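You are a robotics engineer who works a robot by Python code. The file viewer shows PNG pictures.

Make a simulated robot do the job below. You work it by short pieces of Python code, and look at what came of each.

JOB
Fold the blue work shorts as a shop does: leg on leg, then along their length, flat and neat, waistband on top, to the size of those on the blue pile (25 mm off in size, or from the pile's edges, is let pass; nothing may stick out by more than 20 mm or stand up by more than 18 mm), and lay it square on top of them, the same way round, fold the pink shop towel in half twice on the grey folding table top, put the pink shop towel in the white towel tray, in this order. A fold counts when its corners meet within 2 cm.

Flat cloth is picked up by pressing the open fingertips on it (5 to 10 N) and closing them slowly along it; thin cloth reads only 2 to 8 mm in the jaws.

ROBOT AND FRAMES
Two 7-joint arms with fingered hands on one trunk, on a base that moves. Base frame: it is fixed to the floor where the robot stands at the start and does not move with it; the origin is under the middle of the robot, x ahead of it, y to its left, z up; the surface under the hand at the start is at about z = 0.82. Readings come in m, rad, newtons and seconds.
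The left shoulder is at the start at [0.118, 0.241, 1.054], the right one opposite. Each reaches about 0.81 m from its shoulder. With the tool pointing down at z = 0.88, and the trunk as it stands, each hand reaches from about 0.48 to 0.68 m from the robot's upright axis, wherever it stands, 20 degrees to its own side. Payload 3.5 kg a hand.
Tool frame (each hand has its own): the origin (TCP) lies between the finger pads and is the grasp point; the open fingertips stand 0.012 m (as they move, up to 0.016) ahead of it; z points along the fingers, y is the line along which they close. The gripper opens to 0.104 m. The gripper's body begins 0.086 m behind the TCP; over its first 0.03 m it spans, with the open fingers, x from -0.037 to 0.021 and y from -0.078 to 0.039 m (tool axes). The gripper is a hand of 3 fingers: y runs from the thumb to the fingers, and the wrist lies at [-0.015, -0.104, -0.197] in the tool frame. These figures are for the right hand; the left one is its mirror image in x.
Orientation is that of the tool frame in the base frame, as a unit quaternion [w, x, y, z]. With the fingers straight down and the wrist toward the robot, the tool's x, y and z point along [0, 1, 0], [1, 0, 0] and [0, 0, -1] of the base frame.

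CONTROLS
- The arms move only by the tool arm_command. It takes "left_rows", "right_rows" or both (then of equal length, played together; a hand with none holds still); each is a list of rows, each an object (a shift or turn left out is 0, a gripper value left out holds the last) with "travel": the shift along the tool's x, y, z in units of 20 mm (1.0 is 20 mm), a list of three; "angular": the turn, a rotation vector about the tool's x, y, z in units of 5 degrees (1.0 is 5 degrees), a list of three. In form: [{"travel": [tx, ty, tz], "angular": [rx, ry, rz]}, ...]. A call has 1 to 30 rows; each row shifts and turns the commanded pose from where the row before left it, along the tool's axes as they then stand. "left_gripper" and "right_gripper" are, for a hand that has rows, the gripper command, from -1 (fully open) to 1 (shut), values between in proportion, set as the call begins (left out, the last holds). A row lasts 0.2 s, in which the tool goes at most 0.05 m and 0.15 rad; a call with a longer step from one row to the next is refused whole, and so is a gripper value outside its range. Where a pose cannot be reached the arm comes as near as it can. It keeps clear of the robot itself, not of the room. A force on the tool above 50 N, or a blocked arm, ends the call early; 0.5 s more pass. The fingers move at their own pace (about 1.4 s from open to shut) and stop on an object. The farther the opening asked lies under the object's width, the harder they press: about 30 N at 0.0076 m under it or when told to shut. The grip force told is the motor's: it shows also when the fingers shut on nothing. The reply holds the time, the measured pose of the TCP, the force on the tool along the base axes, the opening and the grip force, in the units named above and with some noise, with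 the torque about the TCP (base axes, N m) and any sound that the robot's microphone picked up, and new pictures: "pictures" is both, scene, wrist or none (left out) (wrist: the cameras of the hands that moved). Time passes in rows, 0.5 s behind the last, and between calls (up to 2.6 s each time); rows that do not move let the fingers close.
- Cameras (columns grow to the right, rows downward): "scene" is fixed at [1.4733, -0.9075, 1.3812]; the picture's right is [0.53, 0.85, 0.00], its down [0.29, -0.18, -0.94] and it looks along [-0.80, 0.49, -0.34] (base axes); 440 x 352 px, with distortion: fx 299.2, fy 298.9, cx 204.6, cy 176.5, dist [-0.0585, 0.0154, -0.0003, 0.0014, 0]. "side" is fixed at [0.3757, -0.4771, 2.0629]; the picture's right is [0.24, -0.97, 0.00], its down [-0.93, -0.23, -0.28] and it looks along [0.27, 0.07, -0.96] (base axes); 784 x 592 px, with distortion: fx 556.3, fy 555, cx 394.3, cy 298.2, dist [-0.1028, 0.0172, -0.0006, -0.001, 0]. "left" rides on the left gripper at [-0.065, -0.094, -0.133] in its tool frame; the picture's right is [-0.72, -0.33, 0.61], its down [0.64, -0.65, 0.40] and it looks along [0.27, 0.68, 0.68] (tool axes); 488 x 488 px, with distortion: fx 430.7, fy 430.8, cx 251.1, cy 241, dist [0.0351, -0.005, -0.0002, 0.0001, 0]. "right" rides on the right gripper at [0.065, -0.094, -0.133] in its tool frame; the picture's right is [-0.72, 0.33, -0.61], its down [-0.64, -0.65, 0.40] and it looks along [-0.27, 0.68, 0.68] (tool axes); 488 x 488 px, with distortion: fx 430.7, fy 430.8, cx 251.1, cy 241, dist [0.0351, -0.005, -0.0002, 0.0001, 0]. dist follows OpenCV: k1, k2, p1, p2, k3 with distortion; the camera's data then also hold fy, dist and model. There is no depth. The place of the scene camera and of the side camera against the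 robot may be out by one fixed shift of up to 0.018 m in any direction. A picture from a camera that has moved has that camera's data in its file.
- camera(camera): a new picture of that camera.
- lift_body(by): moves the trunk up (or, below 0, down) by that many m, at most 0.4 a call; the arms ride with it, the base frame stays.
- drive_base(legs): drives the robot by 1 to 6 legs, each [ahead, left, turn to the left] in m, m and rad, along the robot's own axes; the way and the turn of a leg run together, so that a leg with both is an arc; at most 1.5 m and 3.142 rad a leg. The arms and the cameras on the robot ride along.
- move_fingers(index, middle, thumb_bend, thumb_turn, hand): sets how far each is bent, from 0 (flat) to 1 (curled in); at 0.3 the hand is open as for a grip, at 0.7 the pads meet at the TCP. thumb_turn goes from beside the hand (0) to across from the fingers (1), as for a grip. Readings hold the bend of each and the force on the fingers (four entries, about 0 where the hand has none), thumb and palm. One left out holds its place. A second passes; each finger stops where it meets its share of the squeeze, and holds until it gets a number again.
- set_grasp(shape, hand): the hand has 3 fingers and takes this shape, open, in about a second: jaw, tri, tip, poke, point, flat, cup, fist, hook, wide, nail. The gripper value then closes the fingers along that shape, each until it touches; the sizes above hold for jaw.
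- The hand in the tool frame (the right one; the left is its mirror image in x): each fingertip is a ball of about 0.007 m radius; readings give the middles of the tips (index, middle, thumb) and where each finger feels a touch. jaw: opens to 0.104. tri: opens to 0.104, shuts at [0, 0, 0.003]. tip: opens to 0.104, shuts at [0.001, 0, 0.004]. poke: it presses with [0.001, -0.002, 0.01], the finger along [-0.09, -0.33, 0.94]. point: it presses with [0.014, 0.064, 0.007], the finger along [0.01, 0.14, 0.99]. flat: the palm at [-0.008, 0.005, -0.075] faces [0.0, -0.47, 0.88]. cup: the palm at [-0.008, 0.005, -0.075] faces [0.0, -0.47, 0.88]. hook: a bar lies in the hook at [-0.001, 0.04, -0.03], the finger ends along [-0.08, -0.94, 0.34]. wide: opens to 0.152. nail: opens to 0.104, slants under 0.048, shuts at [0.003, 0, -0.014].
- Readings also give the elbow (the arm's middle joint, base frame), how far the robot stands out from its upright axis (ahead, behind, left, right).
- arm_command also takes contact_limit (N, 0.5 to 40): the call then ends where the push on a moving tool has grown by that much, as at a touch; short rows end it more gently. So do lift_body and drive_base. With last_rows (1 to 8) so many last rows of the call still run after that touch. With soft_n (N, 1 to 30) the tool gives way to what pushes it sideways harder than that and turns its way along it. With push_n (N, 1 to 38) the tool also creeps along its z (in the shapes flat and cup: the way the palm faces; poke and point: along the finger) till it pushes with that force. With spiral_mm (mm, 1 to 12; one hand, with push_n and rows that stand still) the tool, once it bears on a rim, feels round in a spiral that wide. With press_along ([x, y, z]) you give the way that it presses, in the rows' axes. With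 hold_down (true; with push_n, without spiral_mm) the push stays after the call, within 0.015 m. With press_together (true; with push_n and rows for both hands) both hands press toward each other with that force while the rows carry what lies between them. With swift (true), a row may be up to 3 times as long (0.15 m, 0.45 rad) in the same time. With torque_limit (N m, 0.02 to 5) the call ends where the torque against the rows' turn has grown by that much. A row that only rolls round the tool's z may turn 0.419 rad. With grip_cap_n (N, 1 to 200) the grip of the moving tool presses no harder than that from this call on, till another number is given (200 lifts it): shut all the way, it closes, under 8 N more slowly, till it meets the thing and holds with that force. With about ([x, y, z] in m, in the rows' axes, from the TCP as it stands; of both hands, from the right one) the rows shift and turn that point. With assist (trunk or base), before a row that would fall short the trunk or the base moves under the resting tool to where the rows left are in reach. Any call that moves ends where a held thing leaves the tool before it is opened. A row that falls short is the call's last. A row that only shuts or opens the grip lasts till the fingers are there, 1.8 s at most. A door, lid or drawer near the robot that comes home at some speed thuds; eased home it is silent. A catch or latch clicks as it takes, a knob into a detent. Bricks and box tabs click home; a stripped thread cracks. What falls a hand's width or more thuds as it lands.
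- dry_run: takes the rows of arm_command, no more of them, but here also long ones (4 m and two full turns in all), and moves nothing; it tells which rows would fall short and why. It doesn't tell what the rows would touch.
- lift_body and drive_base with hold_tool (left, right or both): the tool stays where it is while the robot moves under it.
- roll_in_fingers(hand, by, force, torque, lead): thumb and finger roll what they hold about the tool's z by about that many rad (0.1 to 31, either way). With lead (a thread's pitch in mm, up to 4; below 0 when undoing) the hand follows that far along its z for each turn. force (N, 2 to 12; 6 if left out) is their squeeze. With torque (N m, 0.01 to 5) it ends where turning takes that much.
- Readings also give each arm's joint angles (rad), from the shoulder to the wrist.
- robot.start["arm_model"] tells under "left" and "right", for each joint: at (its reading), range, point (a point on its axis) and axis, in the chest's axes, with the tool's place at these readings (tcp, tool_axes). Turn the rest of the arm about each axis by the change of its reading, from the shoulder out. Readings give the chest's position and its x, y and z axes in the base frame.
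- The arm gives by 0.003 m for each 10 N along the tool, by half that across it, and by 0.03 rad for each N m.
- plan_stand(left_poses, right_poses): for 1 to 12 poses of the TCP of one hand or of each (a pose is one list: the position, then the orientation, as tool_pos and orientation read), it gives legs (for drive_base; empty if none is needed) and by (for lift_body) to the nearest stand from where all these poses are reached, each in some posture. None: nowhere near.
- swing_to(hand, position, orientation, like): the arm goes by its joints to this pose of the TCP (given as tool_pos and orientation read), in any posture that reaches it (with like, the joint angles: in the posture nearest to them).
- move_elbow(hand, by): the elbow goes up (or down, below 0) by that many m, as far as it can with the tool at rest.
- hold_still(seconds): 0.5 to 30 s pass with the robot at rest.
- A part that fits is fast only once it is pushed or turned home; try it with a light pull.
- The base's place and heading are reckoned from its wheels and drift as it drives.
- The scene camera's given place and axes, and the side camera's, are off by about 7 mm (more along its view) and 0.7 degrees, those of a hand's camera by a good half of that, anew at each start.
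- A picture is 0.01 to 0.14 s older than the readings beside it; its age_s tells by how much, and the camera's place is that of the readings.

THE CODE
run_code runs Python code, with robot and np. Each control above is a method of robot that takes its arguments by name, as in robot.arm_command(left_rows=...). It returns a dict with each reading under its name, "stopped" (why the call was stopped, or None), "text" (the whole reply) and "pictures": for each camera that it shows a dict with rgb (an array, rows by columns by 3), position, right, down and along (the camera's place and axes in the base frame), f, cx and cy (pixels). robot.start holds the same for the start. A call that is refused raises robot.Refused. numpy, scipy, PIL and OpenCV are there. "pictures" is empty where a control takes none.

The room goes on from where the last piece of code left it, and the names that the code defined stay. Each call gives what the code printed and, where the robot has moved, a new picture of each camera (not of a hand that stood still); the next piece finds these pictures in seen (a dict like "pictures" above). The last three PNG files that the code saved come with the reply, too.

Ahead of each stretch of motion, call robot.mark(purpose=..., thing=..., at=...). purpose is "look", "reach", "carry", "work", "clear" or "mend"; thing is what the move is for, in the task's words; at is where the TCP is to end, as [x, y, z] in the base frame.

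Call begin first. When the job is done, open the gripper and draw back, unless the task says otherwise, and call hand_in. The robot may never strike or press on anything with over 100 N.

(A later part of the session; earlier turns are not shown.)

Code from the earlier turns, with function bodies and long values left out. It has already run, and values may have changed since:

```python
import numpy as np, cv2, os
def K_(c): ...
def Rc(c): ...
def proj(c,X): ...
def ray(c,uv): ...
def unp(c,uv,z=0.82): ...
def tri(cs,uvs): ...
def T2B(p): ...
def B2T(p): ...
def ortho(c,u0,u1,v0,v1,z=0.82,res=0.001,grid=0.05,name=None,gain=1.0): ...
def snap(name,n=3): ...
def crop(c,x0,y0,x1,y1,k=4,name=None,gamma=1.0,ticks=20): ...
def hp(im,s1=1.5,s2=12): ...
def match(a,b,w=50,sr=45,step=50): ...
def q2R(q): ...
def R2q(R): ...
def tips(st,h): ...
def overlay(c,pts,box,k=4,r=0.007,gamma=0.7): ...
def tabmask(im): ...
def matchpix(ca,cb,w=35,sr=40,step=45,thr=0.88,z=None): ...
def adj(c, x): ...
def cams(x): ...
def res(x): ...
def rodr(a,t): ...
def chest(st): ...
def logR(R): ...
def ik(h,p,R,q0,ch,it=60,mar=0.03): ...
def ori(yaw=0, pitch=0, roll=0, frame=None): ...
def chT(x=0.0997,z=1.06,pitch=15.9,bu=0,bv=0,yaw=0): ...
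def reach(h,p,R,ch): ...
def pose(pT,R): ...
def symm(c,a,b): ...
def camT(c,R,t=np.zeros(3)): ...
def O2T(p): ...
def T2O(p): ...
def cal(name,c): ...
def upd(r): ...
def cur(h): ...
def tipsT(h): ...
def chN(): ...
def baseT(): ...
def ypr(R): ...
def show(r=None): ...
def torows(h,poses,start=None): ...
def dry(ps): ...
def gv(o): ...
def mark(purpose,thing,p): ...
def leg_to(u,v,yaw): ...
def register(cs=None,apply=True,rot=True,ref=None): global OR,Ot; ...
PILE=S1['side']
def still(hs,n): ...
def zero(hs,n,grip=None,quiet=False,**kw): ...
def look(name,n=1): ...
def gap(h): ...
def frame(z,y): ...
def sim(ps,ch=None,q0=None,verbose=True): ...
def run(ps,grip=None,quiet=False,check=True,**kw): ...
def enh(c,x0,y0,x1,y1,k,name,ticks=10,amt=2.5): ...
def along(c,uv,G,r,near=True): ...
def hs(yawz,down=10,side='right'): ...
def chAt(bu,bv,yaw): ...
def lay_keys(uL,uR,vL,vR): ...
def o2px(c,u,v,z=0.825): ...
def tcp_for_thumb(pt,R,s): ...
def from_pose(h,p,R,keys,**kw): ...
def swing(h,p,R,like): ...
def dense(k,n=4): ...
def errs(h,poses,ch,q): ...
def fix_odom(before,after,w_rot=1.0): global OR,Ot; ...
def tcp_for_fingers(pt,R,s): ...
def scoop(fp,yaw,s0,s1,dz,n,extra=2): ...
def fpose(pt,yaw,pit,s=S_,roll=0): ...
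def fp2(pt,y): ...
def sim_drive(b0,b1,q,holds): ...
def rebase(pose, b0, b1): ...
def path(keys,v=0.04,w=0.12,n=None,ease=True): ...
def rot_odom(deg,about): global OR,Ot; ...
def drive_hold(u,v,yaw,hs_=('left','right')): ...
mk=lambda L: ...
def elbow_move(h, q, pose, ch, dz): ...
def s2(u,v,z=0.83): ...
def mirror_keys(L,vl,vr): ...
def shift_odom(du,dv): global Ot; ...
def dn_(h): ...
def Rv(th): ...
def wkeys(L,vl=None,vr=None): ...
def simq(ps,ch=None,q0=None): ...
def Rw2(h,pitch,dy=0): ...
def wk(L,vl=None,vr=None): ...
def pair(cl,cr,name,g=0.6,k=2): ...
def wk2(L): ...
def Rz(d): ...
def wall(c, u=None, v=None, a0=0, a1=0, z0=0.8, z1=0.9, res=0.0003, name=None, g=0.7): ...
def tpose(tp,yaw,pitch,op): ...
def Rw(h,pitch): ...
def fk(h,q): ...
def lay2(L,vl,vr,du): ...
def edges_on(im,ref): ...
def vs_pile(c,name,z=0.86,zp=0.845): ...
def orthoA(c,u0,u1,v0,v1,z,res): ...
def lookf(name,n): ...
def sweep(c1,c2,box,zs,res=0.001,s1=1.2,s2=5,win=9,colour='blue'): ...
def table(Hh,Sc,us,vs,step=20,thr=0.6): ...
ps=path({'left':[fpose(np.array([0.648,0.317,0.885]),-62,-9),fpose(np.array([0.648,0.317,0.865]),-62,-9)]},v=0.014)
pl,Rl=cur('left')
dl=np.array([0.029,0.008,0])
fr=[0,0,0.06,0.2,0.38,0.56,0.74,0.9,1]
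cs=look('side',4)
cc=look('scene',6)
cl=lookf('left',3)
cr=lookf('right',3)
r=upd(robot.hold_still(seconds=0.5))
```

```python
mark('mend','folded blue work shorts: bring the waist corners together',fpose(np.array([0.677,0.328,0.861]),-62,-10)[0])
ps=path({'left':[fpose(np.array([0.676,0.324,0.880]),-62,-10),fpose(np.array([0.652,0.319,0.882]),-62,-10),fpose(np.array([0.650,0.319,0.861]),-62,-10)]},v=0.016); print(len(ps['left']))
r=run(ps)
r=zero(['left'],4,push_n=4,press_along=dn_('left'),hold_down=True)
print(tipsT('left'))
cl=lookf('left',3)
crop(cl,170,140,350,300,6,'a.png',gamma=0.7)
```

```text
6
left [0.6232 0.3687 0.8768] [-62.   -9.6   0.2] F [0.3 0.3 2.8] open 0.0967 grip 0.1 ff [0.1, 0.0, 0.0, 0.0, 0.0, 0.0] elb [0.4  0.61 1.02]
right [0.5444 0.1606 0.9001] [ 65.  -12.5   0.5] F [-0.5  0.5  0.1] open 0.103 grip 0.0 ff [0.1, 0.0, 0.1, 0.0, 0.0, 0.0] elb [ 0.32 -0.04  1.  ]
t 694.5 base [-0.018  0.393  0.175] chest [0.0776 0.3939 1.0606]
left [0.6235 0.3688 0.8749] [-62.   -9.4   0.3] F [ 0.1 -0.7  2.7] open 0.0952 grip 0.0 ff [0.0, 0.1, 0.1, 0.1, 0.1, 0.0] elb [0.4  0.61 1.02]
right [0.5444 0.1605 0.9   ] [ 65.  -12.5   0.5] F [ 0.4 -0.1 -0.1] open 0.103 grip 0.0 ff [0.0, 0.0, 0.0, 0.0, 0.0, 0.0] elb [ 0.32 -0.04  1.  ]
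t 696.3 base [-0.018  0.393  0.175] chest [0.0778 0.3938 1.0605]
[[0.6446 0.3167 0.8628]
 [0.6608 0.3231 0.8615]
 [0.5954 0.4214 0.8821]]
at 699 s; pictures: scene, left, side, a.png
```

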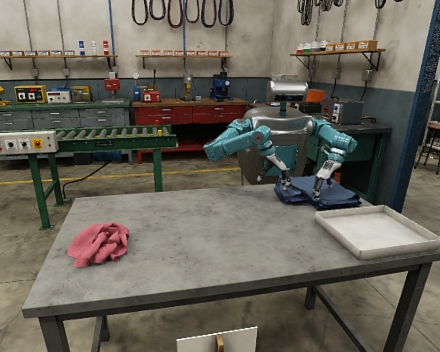

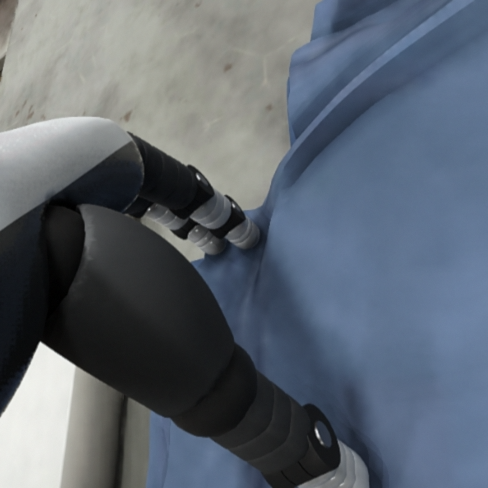

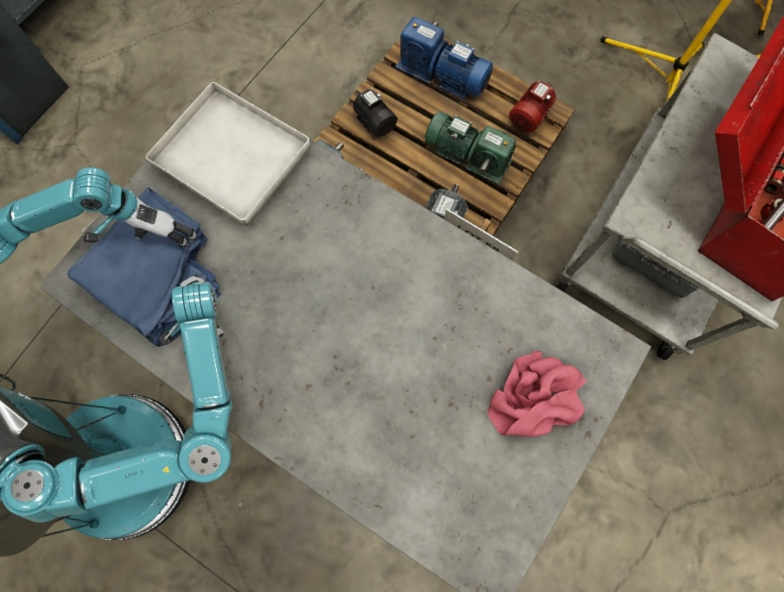

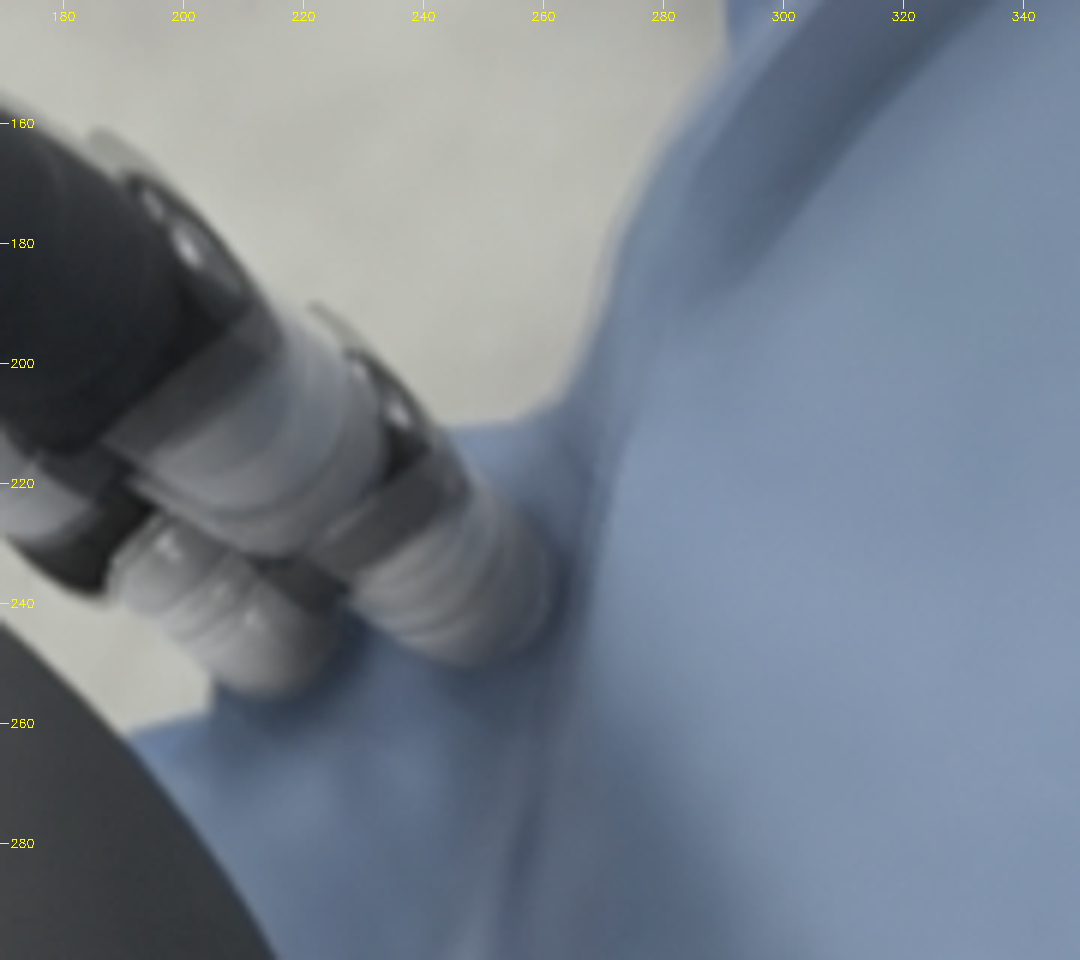

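```python
pl,Rl=cur('left')
dl=np.array([0.013,0.004,0])
fr=[0.1,0.35,0.6,0.85,1]
r=run({'left':[(pl+dl*f_,Rl) for f_ in fr]},push_n=5,press_along=dn_('left'),hold_down=True)
print(tipsT('left'))
cl=lookf('left',3); cs=look('side',3)
crop(cl,170,140,350,300,6,'a.png',gamma=0.7)
vs_pile(cs,'b.png',z=0.865,zp=0.852)
```

```text
left [0.635  0.3715 0.8762] [-62.5  -9.3   0.1] F [-1.4 -1.4  5.7] open 0.1012 grip 0.1 ff [0.0, 0.1, 0.1, 0.0, 0.1, 0.0] elb [0.4  0.61 1.03]
right [0.5441 0.1603 0.9001] [ 65.  -12.5   0.5] F [-0.2  0.9  0.2] open 0.103 grip 0.0 ff [0.1, 0.1, 0.1, 0.1, 0.0, 0.0] elb [ 0.32 -0.04  1.  ]
t 700.5 base [-0.018  0.393  0.175] chest [0.0774 0.3937 1.0605]
[[0.6515 0.3263 0.8633]
 [0.6719 0.3254 0.8629]
 [0.6073 0.4243 0.8833]]
at 701 s; pictures: scene, left, side, a.png, b.png
```

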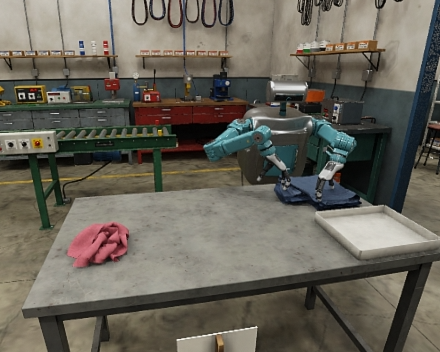

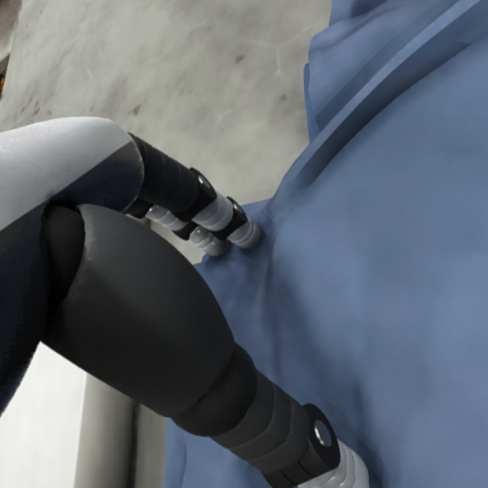

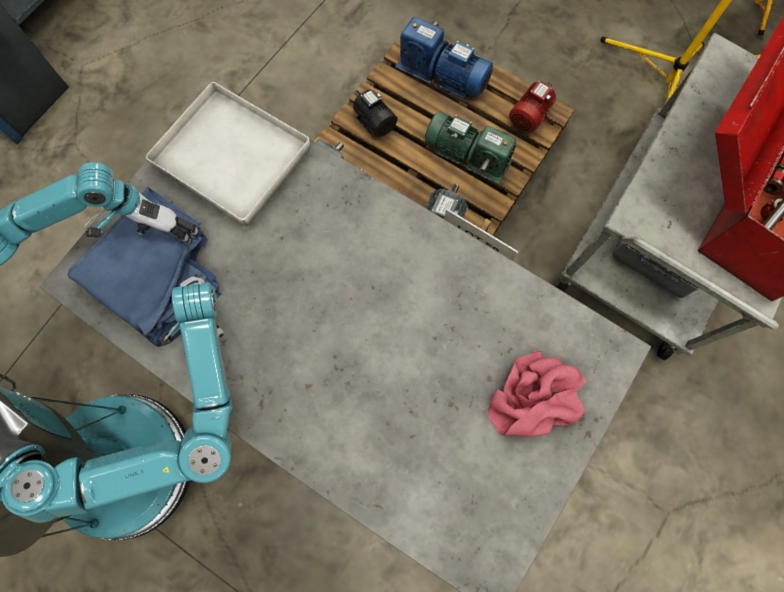

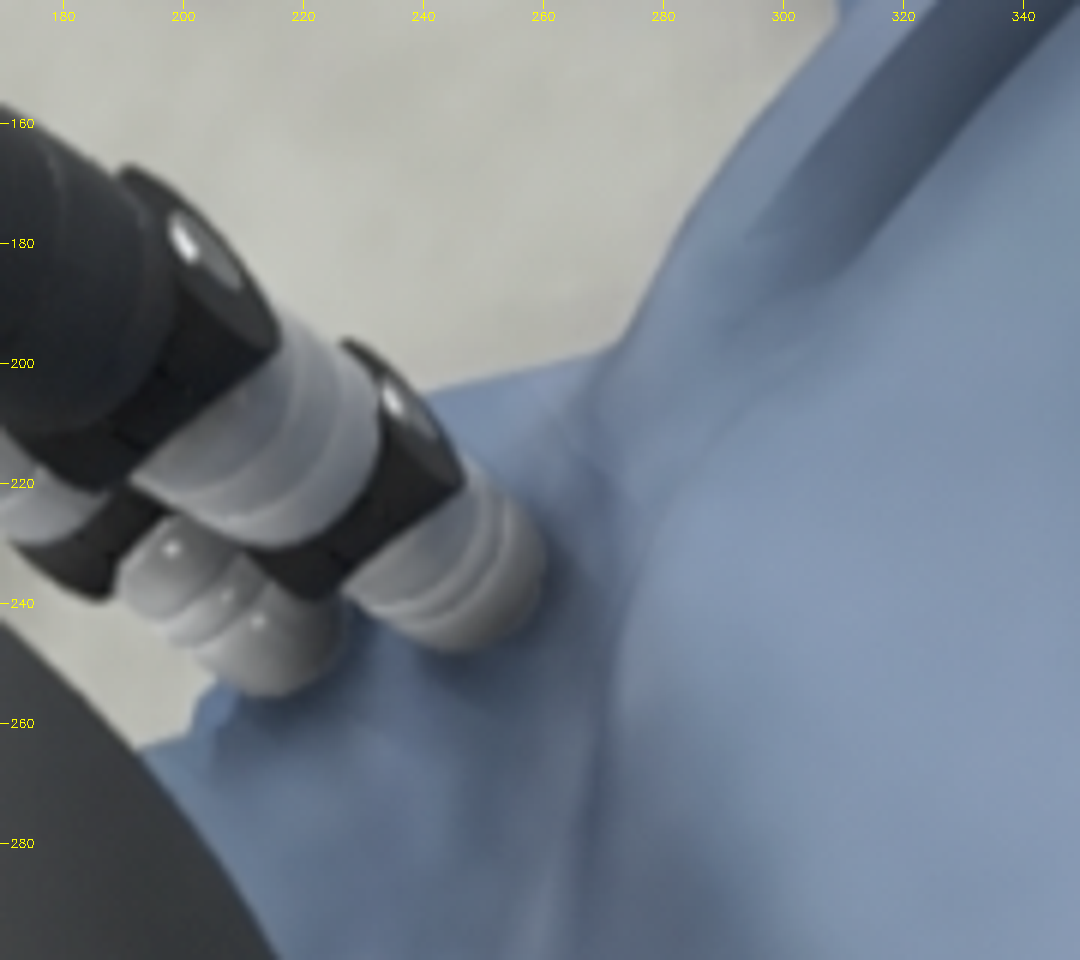

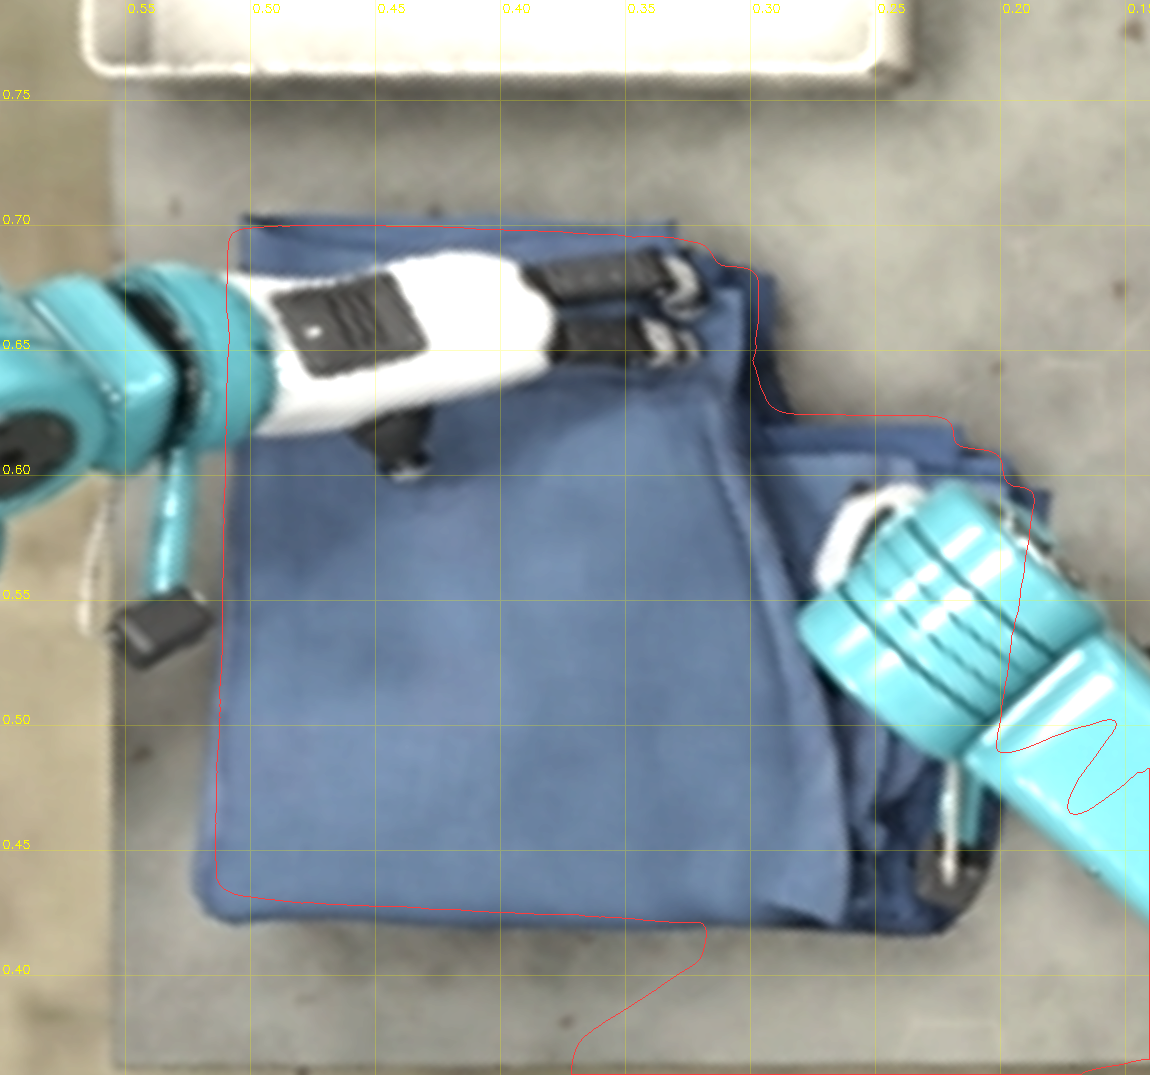

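```python
pl,Rl=cur('left')
dl=np.array([0.018,0.005,0])
fr=[0.06,0.2,0.36,0.52,0.68,0.84,0.96,1]
r=run({'left':[(pl+dl*f_,Rl) for f_ in fr]},push_n=8,press_along=dn_('left'),hold_down=True)
print(tipsT('left'))
cl=lookf('left',3); cs=look('side',3)
crop(cl,170,140,350,300,6,'a.png',gamma=0.7)
vs_pile(cs,'b.png',z=0.865,zp=0.852)
```

```text
left [0.6525 0.3749 0.8747] [-62.6  -9.1   0.1] F [-3.3 -2.1  6.8] open 0.1005 grip 0.0 ff [0.1, 0.0, 0.1, 0.1, 0.1, 0.1] elb [0.39 0.58 1.04]
right [0.5438 0.1603 0.9003] [ 65.  -12.5   0.5] F [-0.5 -0.2  0.1] open 0.103 grip 0.0 ff [0.0, 0.0, 0.0, 0.0, 0.0, 0.1] elb [ 0.32 -0.04  1.  ]
t 702.6 base [-0.018  0.393  0.175] chest [0.0773 0.3951 1.061 ]
[[0.6682 0.3316 0.8623]
 [0.6889 0.3289 0.8621]
 [0.6249 0.4278 0.8816]]
at 703 s; pictures: scene, left, side, a.png, b.png
```

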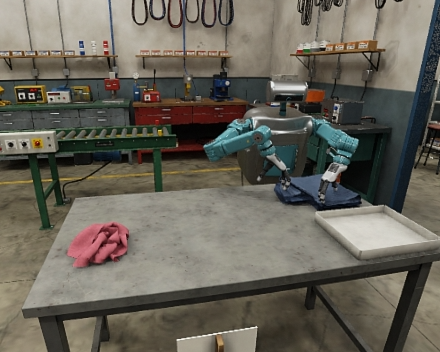

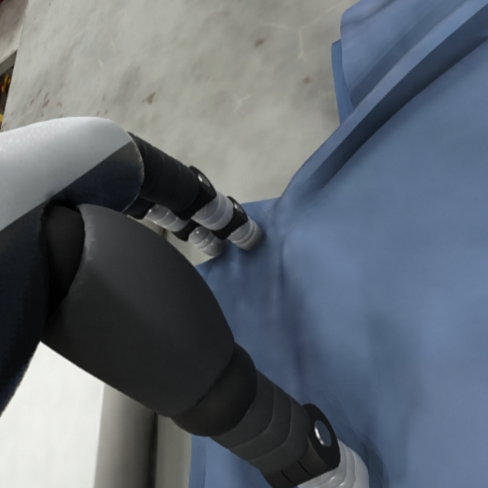

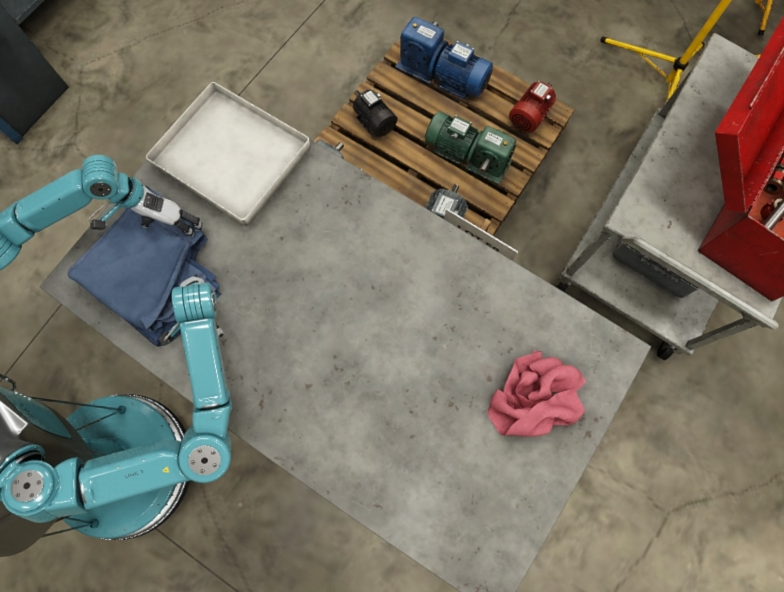

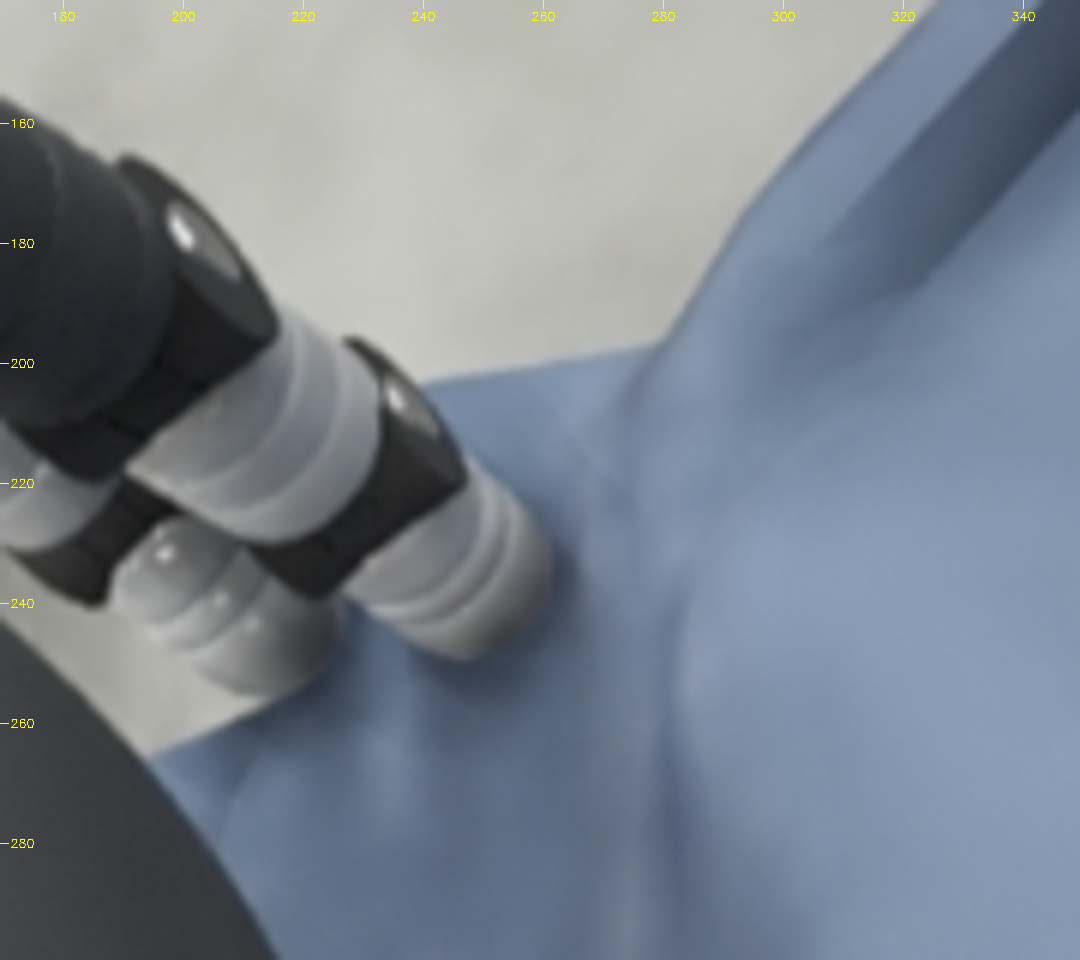

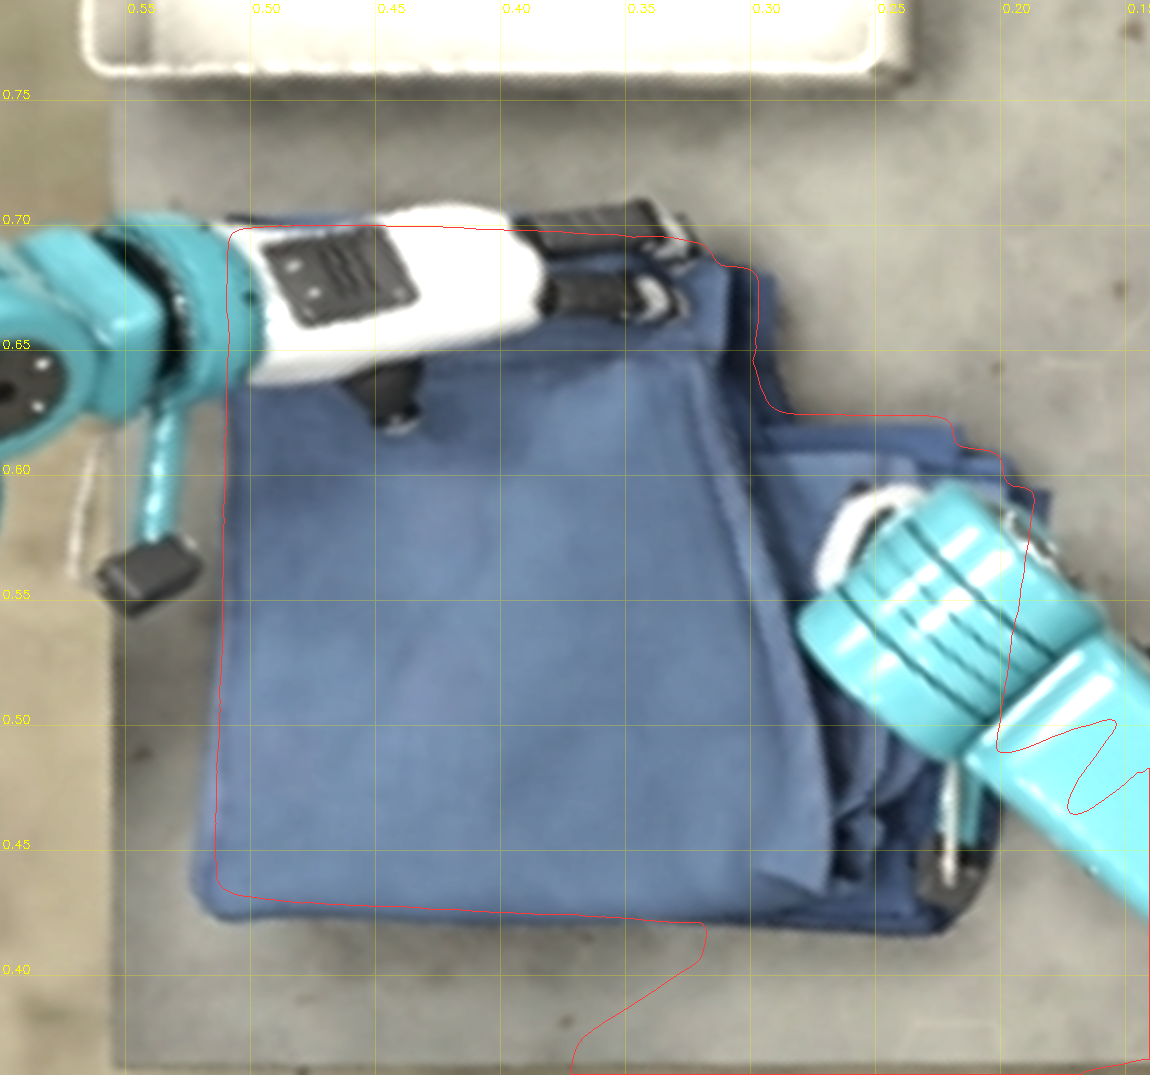

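```python
mark('work','folded blue work shorts: draw the bottom hem corner in',fpose(np.array([0.596,0.228,0.861]),76,-12)[0])
ps=path({'right':[fpose(np.array([0.573,0.211,0.872]),76,-12),fpose(np.array([0.573,0.211,0.859]),76,-12)]},v=0.010,w=0.1); print(len(ps['right']))
print(simq(ps)[1])
r=run(ps)
print(tipsT('right'))
cr=lookf('right',3)
crop(cr,150,130,350,330,6,'a.png',gamma=0.7)
```

```text
5
sim right err 0.0001 lowest joint over table 0.995 q [ 1.52  0.75 -0.93  1.48  1.56 -1.61 -0.66] elbow [ 0.33 -0.03  1.  ]

left [0.6522 0.3752 0.8748] [-62.7  -9.1   0.1] F [-4.  -1.1  9.4] open 0.1016 grip 0.0 ff [0.0, 0.0, 0.0, 0.0, 0.1, 0.0] elb [0.39 0.58 1.04]
right [0.558  0.1565 0.8776] [ 76.3 -11.6  -0.1] F [ 0.4 -0.5  2.6] open 0.103 grip 0.0 ff [0.1, 0.1, 0.0, 0.0, 0.0, 0.0] elb [ 0.33 -0.03  1.  ]
t 704.1 base [-0.018  0.393  0.175] chest [0.077  0.3952 1.061 ]
[[0.565  0.2088 0.8626]
 [0.5823 0.2096 0.8619]
 [0.5442 0.0991 0.8878]]
at 704 s; pictures: scene, right, side, a.png
```

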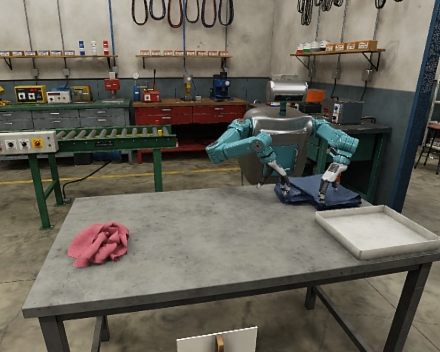

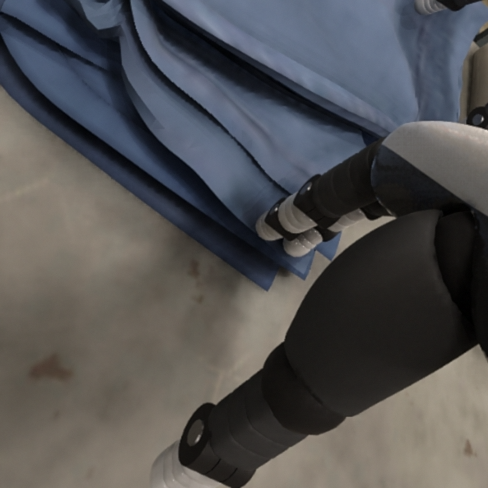

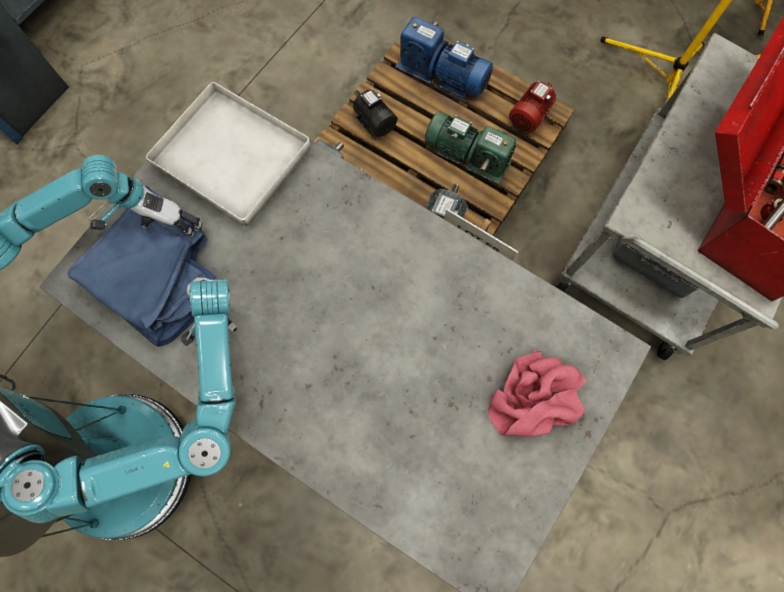

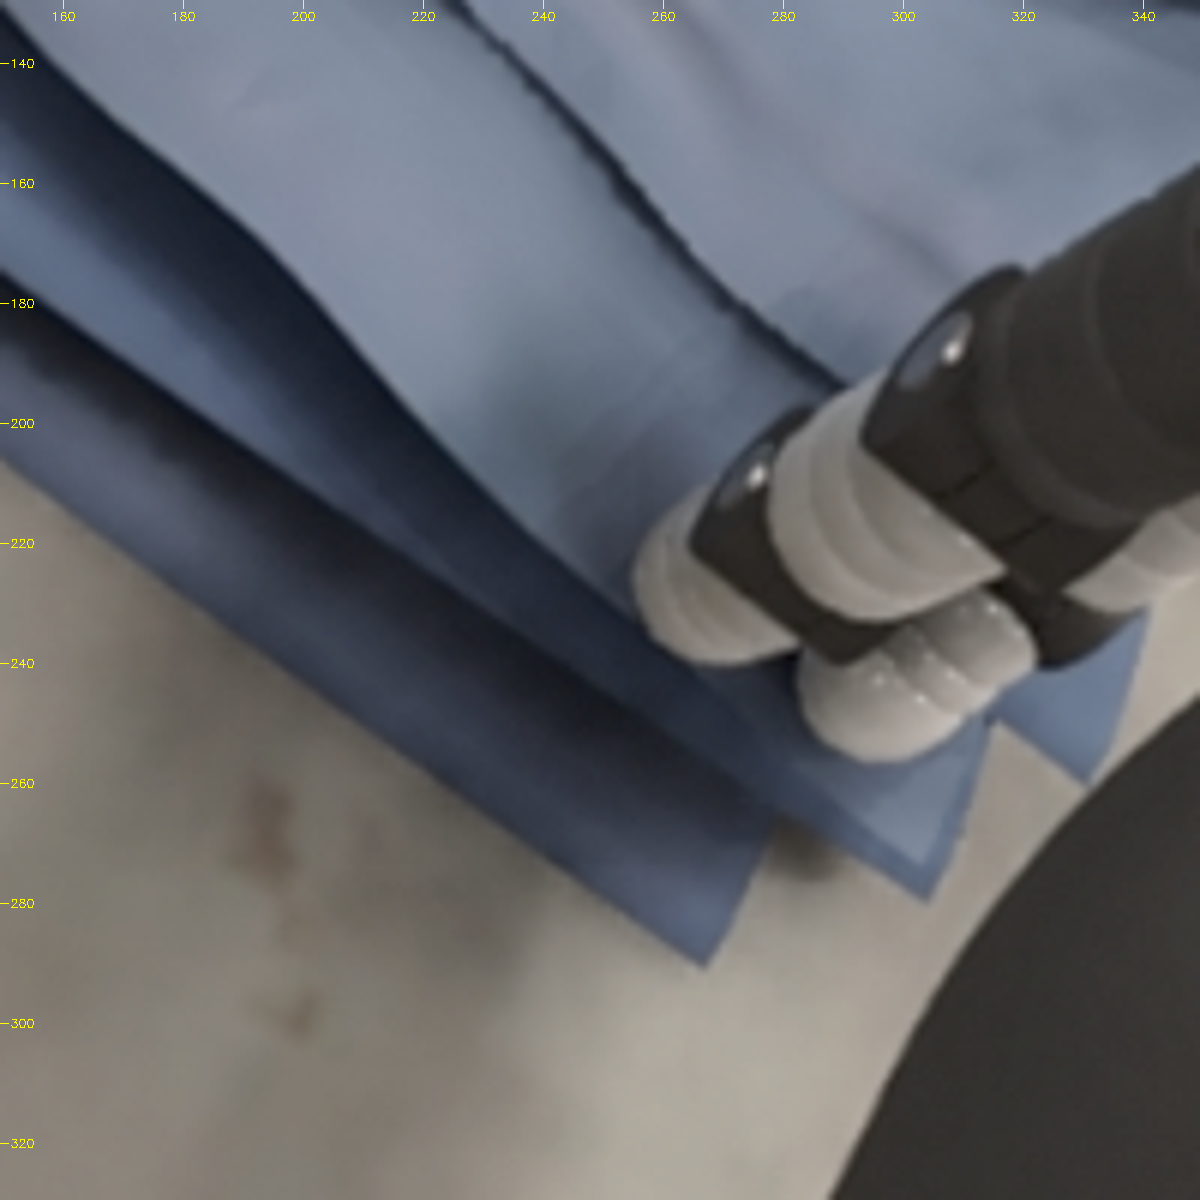

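```python
enh(PILE,185,225,235,305,14,'a.png',ticks=5,amt=1.0)
for a_,b_ in [((331,260),(215.7,276)),((304,280),(218.5,284.5)),((267,291),(220.7,293.5))]:
    print(tri([cr,PILE],[a_,b_]))
```

```text
(array([0.6216, 0.2248, 0.8417]), [0.0021, 0.0021])
(array([0.6092, 0.2072, 0.8378]), [0.0027, 0.0027])
(array([0.5956, 0.1957, 0.8244]), [0.0019, 0.0019])
at 704 s; pictures: a.png
```

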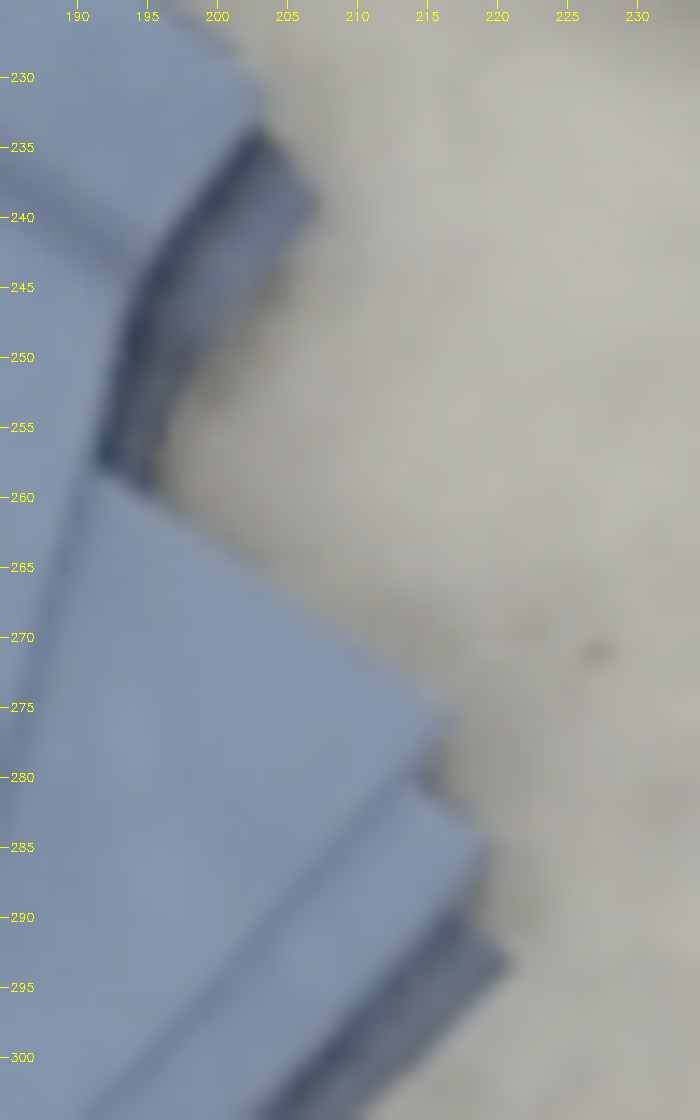

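```python
pr,Rr=cur('right')
dr=np.array([0.018,0.019,0])
fr=[0,0,0.06,0.2,0.36,0.52,0.68,0.84,0.96,1]
r=run({'right':[(pr+dr*f_,Rr) for f_ in fr]},push_n=8,press_along=dn_('right'))
print(tipsT('right'))
cr=lookf('right',3); cs=look('side',3); cc=look('scene',6)
ortho(cr,0.43,0.67,0.17,0.35,z=0.860,res=0.00025,grid=0.02,name='a.png',gain=1.3)
vs_pile(cs,'b.png',z=0.865,zp=0.85)
crop(cc,255,155,375,220,10,'c.png',gamma=0.6,ticks=10)
```

```text
left [0.6528 0.3752 0.8743] [-62.3  -8.8   0.1] F [-0.3 -0.6  8.4] open 0.1008 grip 0.1 ff [0.0, 0.0, 0.0, 0.1, 0.0, 0.0] elb [0.4  0.59 1.04]
right [0.575  0.1759 0.8759] [ 76.3 -11.1  -0.2] F [-2.7 -2.4  8.3] open 0.1039 grip 0.1 ff [0.0, 0.0, 0.0, 0.0, 0.0, 0.0] elb [ 0.34 -0.02  0.99]
t 706.6 base [-0.018  0.393  0.175] chest [0.0774 0.3944 1.0613]
[[0.5824 0.2332 0.8616]
 [0.6005 0.2308 0.8606]
 [0.5612 0.1184 0.8856]]
at 707 s; pictures: scene, right, side, a.png, b.png, c.png
```

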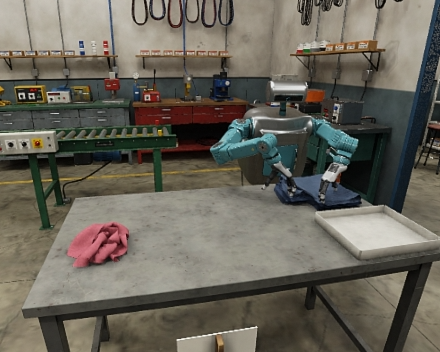

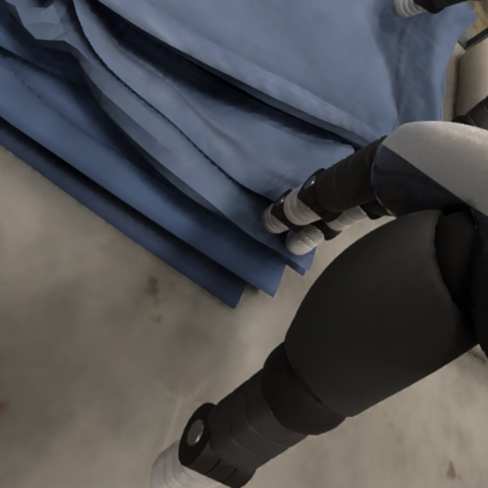

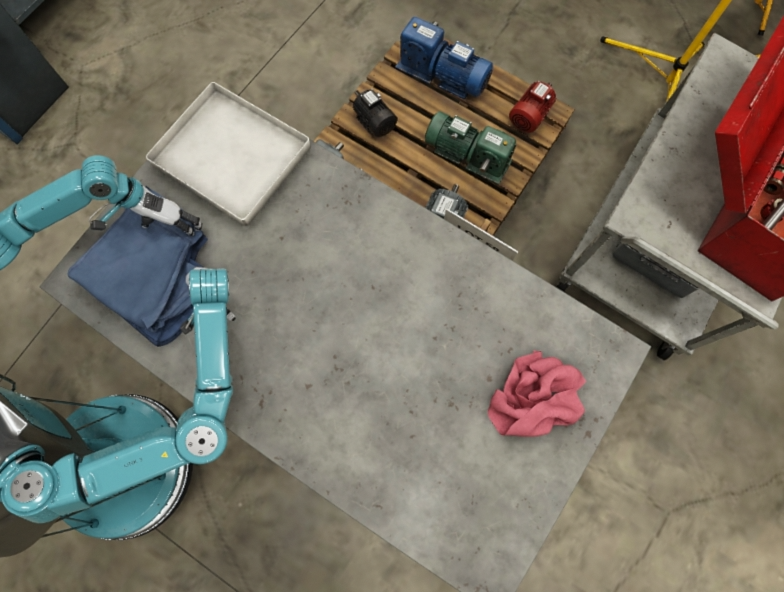

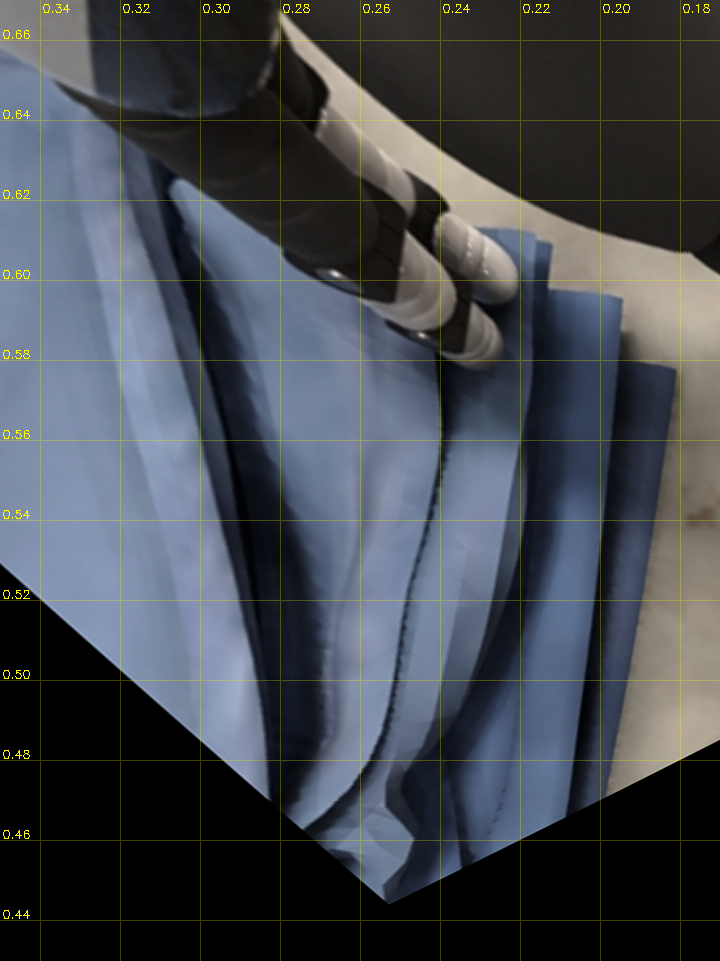

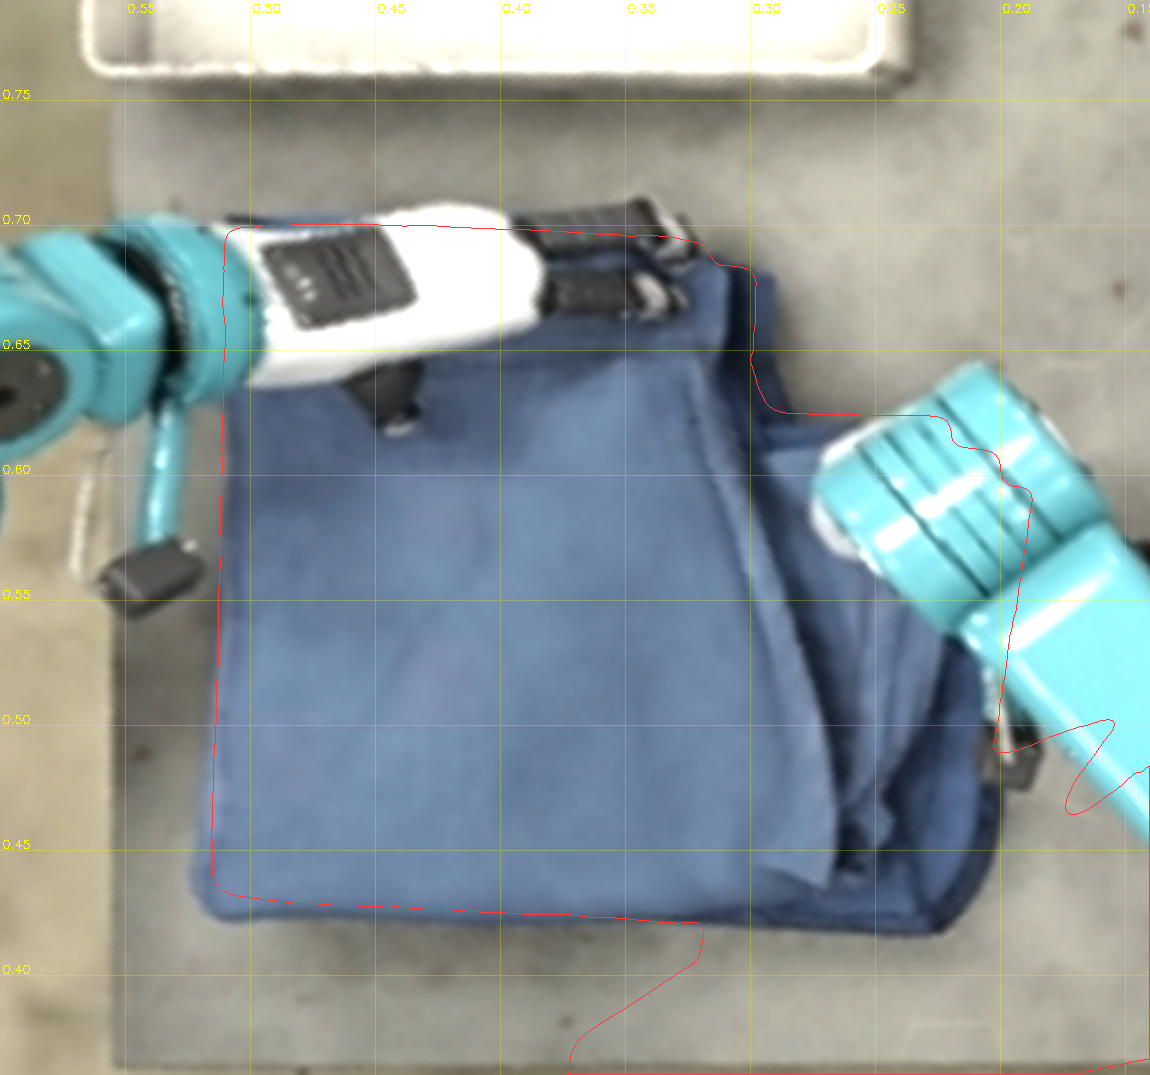

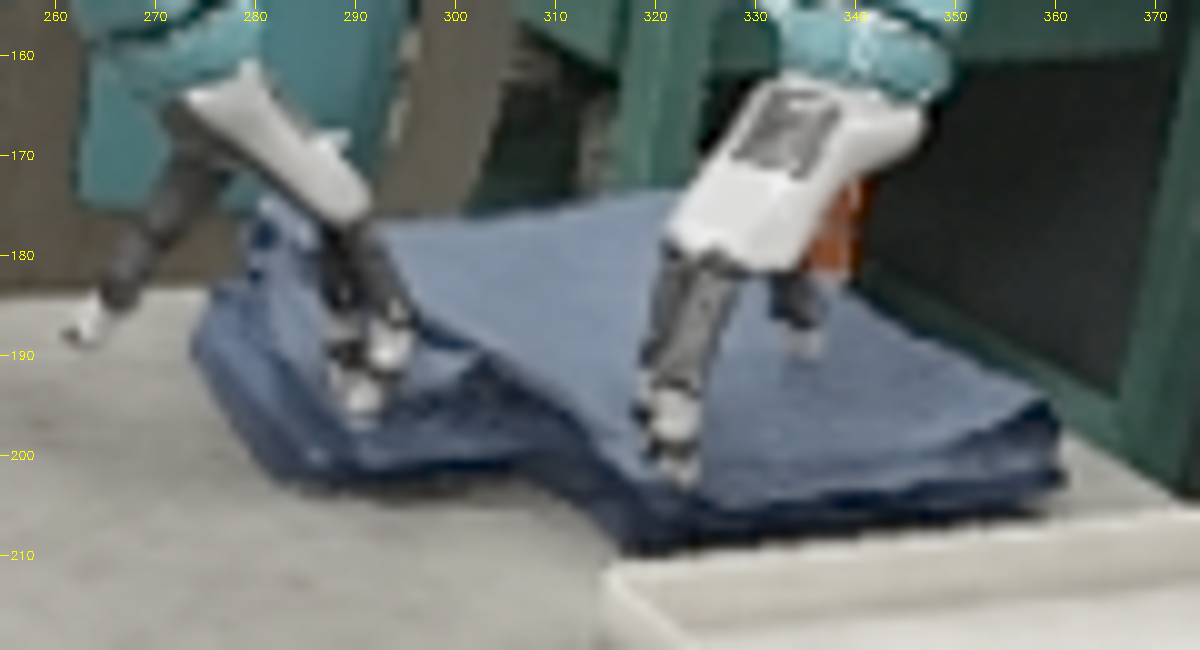

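```python
pl,Rl=cur('left'); pr,Rr=cur('right')
keys={'left':[(pl+[0,0,0.02],Rl),fpose(np.array([0.63,0.36,0.915]),-58,-9),fpose(np.array([0.452,0.475,0.925]),-50,-10)],
      'right':[(pr+[0,-0.003,0.02],Rr),fpose(np.array([0.56,0.24,0.915]),70,-11),fpose(np.array([0.455,0.30,0.925]),60,-10)]}
ps=path(keys,v=0.03); print(len(ps['left']))
print(simq(ps)[1])
mark('reach','folded blue work shorts: the ends of the fold',ps['right'][-1][0])
r=run(ps)
cs=look('side',4); cc=look('scene',8)
cl=lookf('left',4); cr=lookf('right',4)
vs_pile(cs,'b.png',z=0.868,zp=0.85)
pair(cl,cr,'c.png',g=0.7)
crop(cc,255,155,375,220,10,'a.png',gamma=0.6,ticks=10)
```

```text
12
sim left err 0.0003 lowest joint over table 1.0 q [ 1.54  0.69 -0.84  2.23  1.44 -1.73  0.52] elbow [0.34 0.81 1.  ]
sim right err 0.0002 lowest joint over table 1.002 q [ 1.56  0.79 -0.87  2.17  1.55 -1.64  0.25] elbow [ 0.32 -0.04  1.01]

left [0.4163 0.5189 0.9376] [-49.7 -11.1   0.4] F [ 0.1  0.5 -0.1] open 0.1036 grip 0.0 ff [0.0, 0.0, 0.1, 0.1, 0.0, 0.1] elb [0.33 0.83 1.04]
right [0.4276 0.2508 0.9367] [ 60.1 -11.1   0.1] F [-0.1  0.1 -0.5] open 0.1039 grip 0.1 ff [0.0, 0.0, 0.0, 0.0, 0.0, 0.0] elb [ 0.33 -0.04  1.  ]
t 709.5 base [-0.018  0.393  0.175] chest [0.0787 0.3959 1.0593]
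at 709 s; pictures: scene, right, left, side, b.png, c.png, a.png
```

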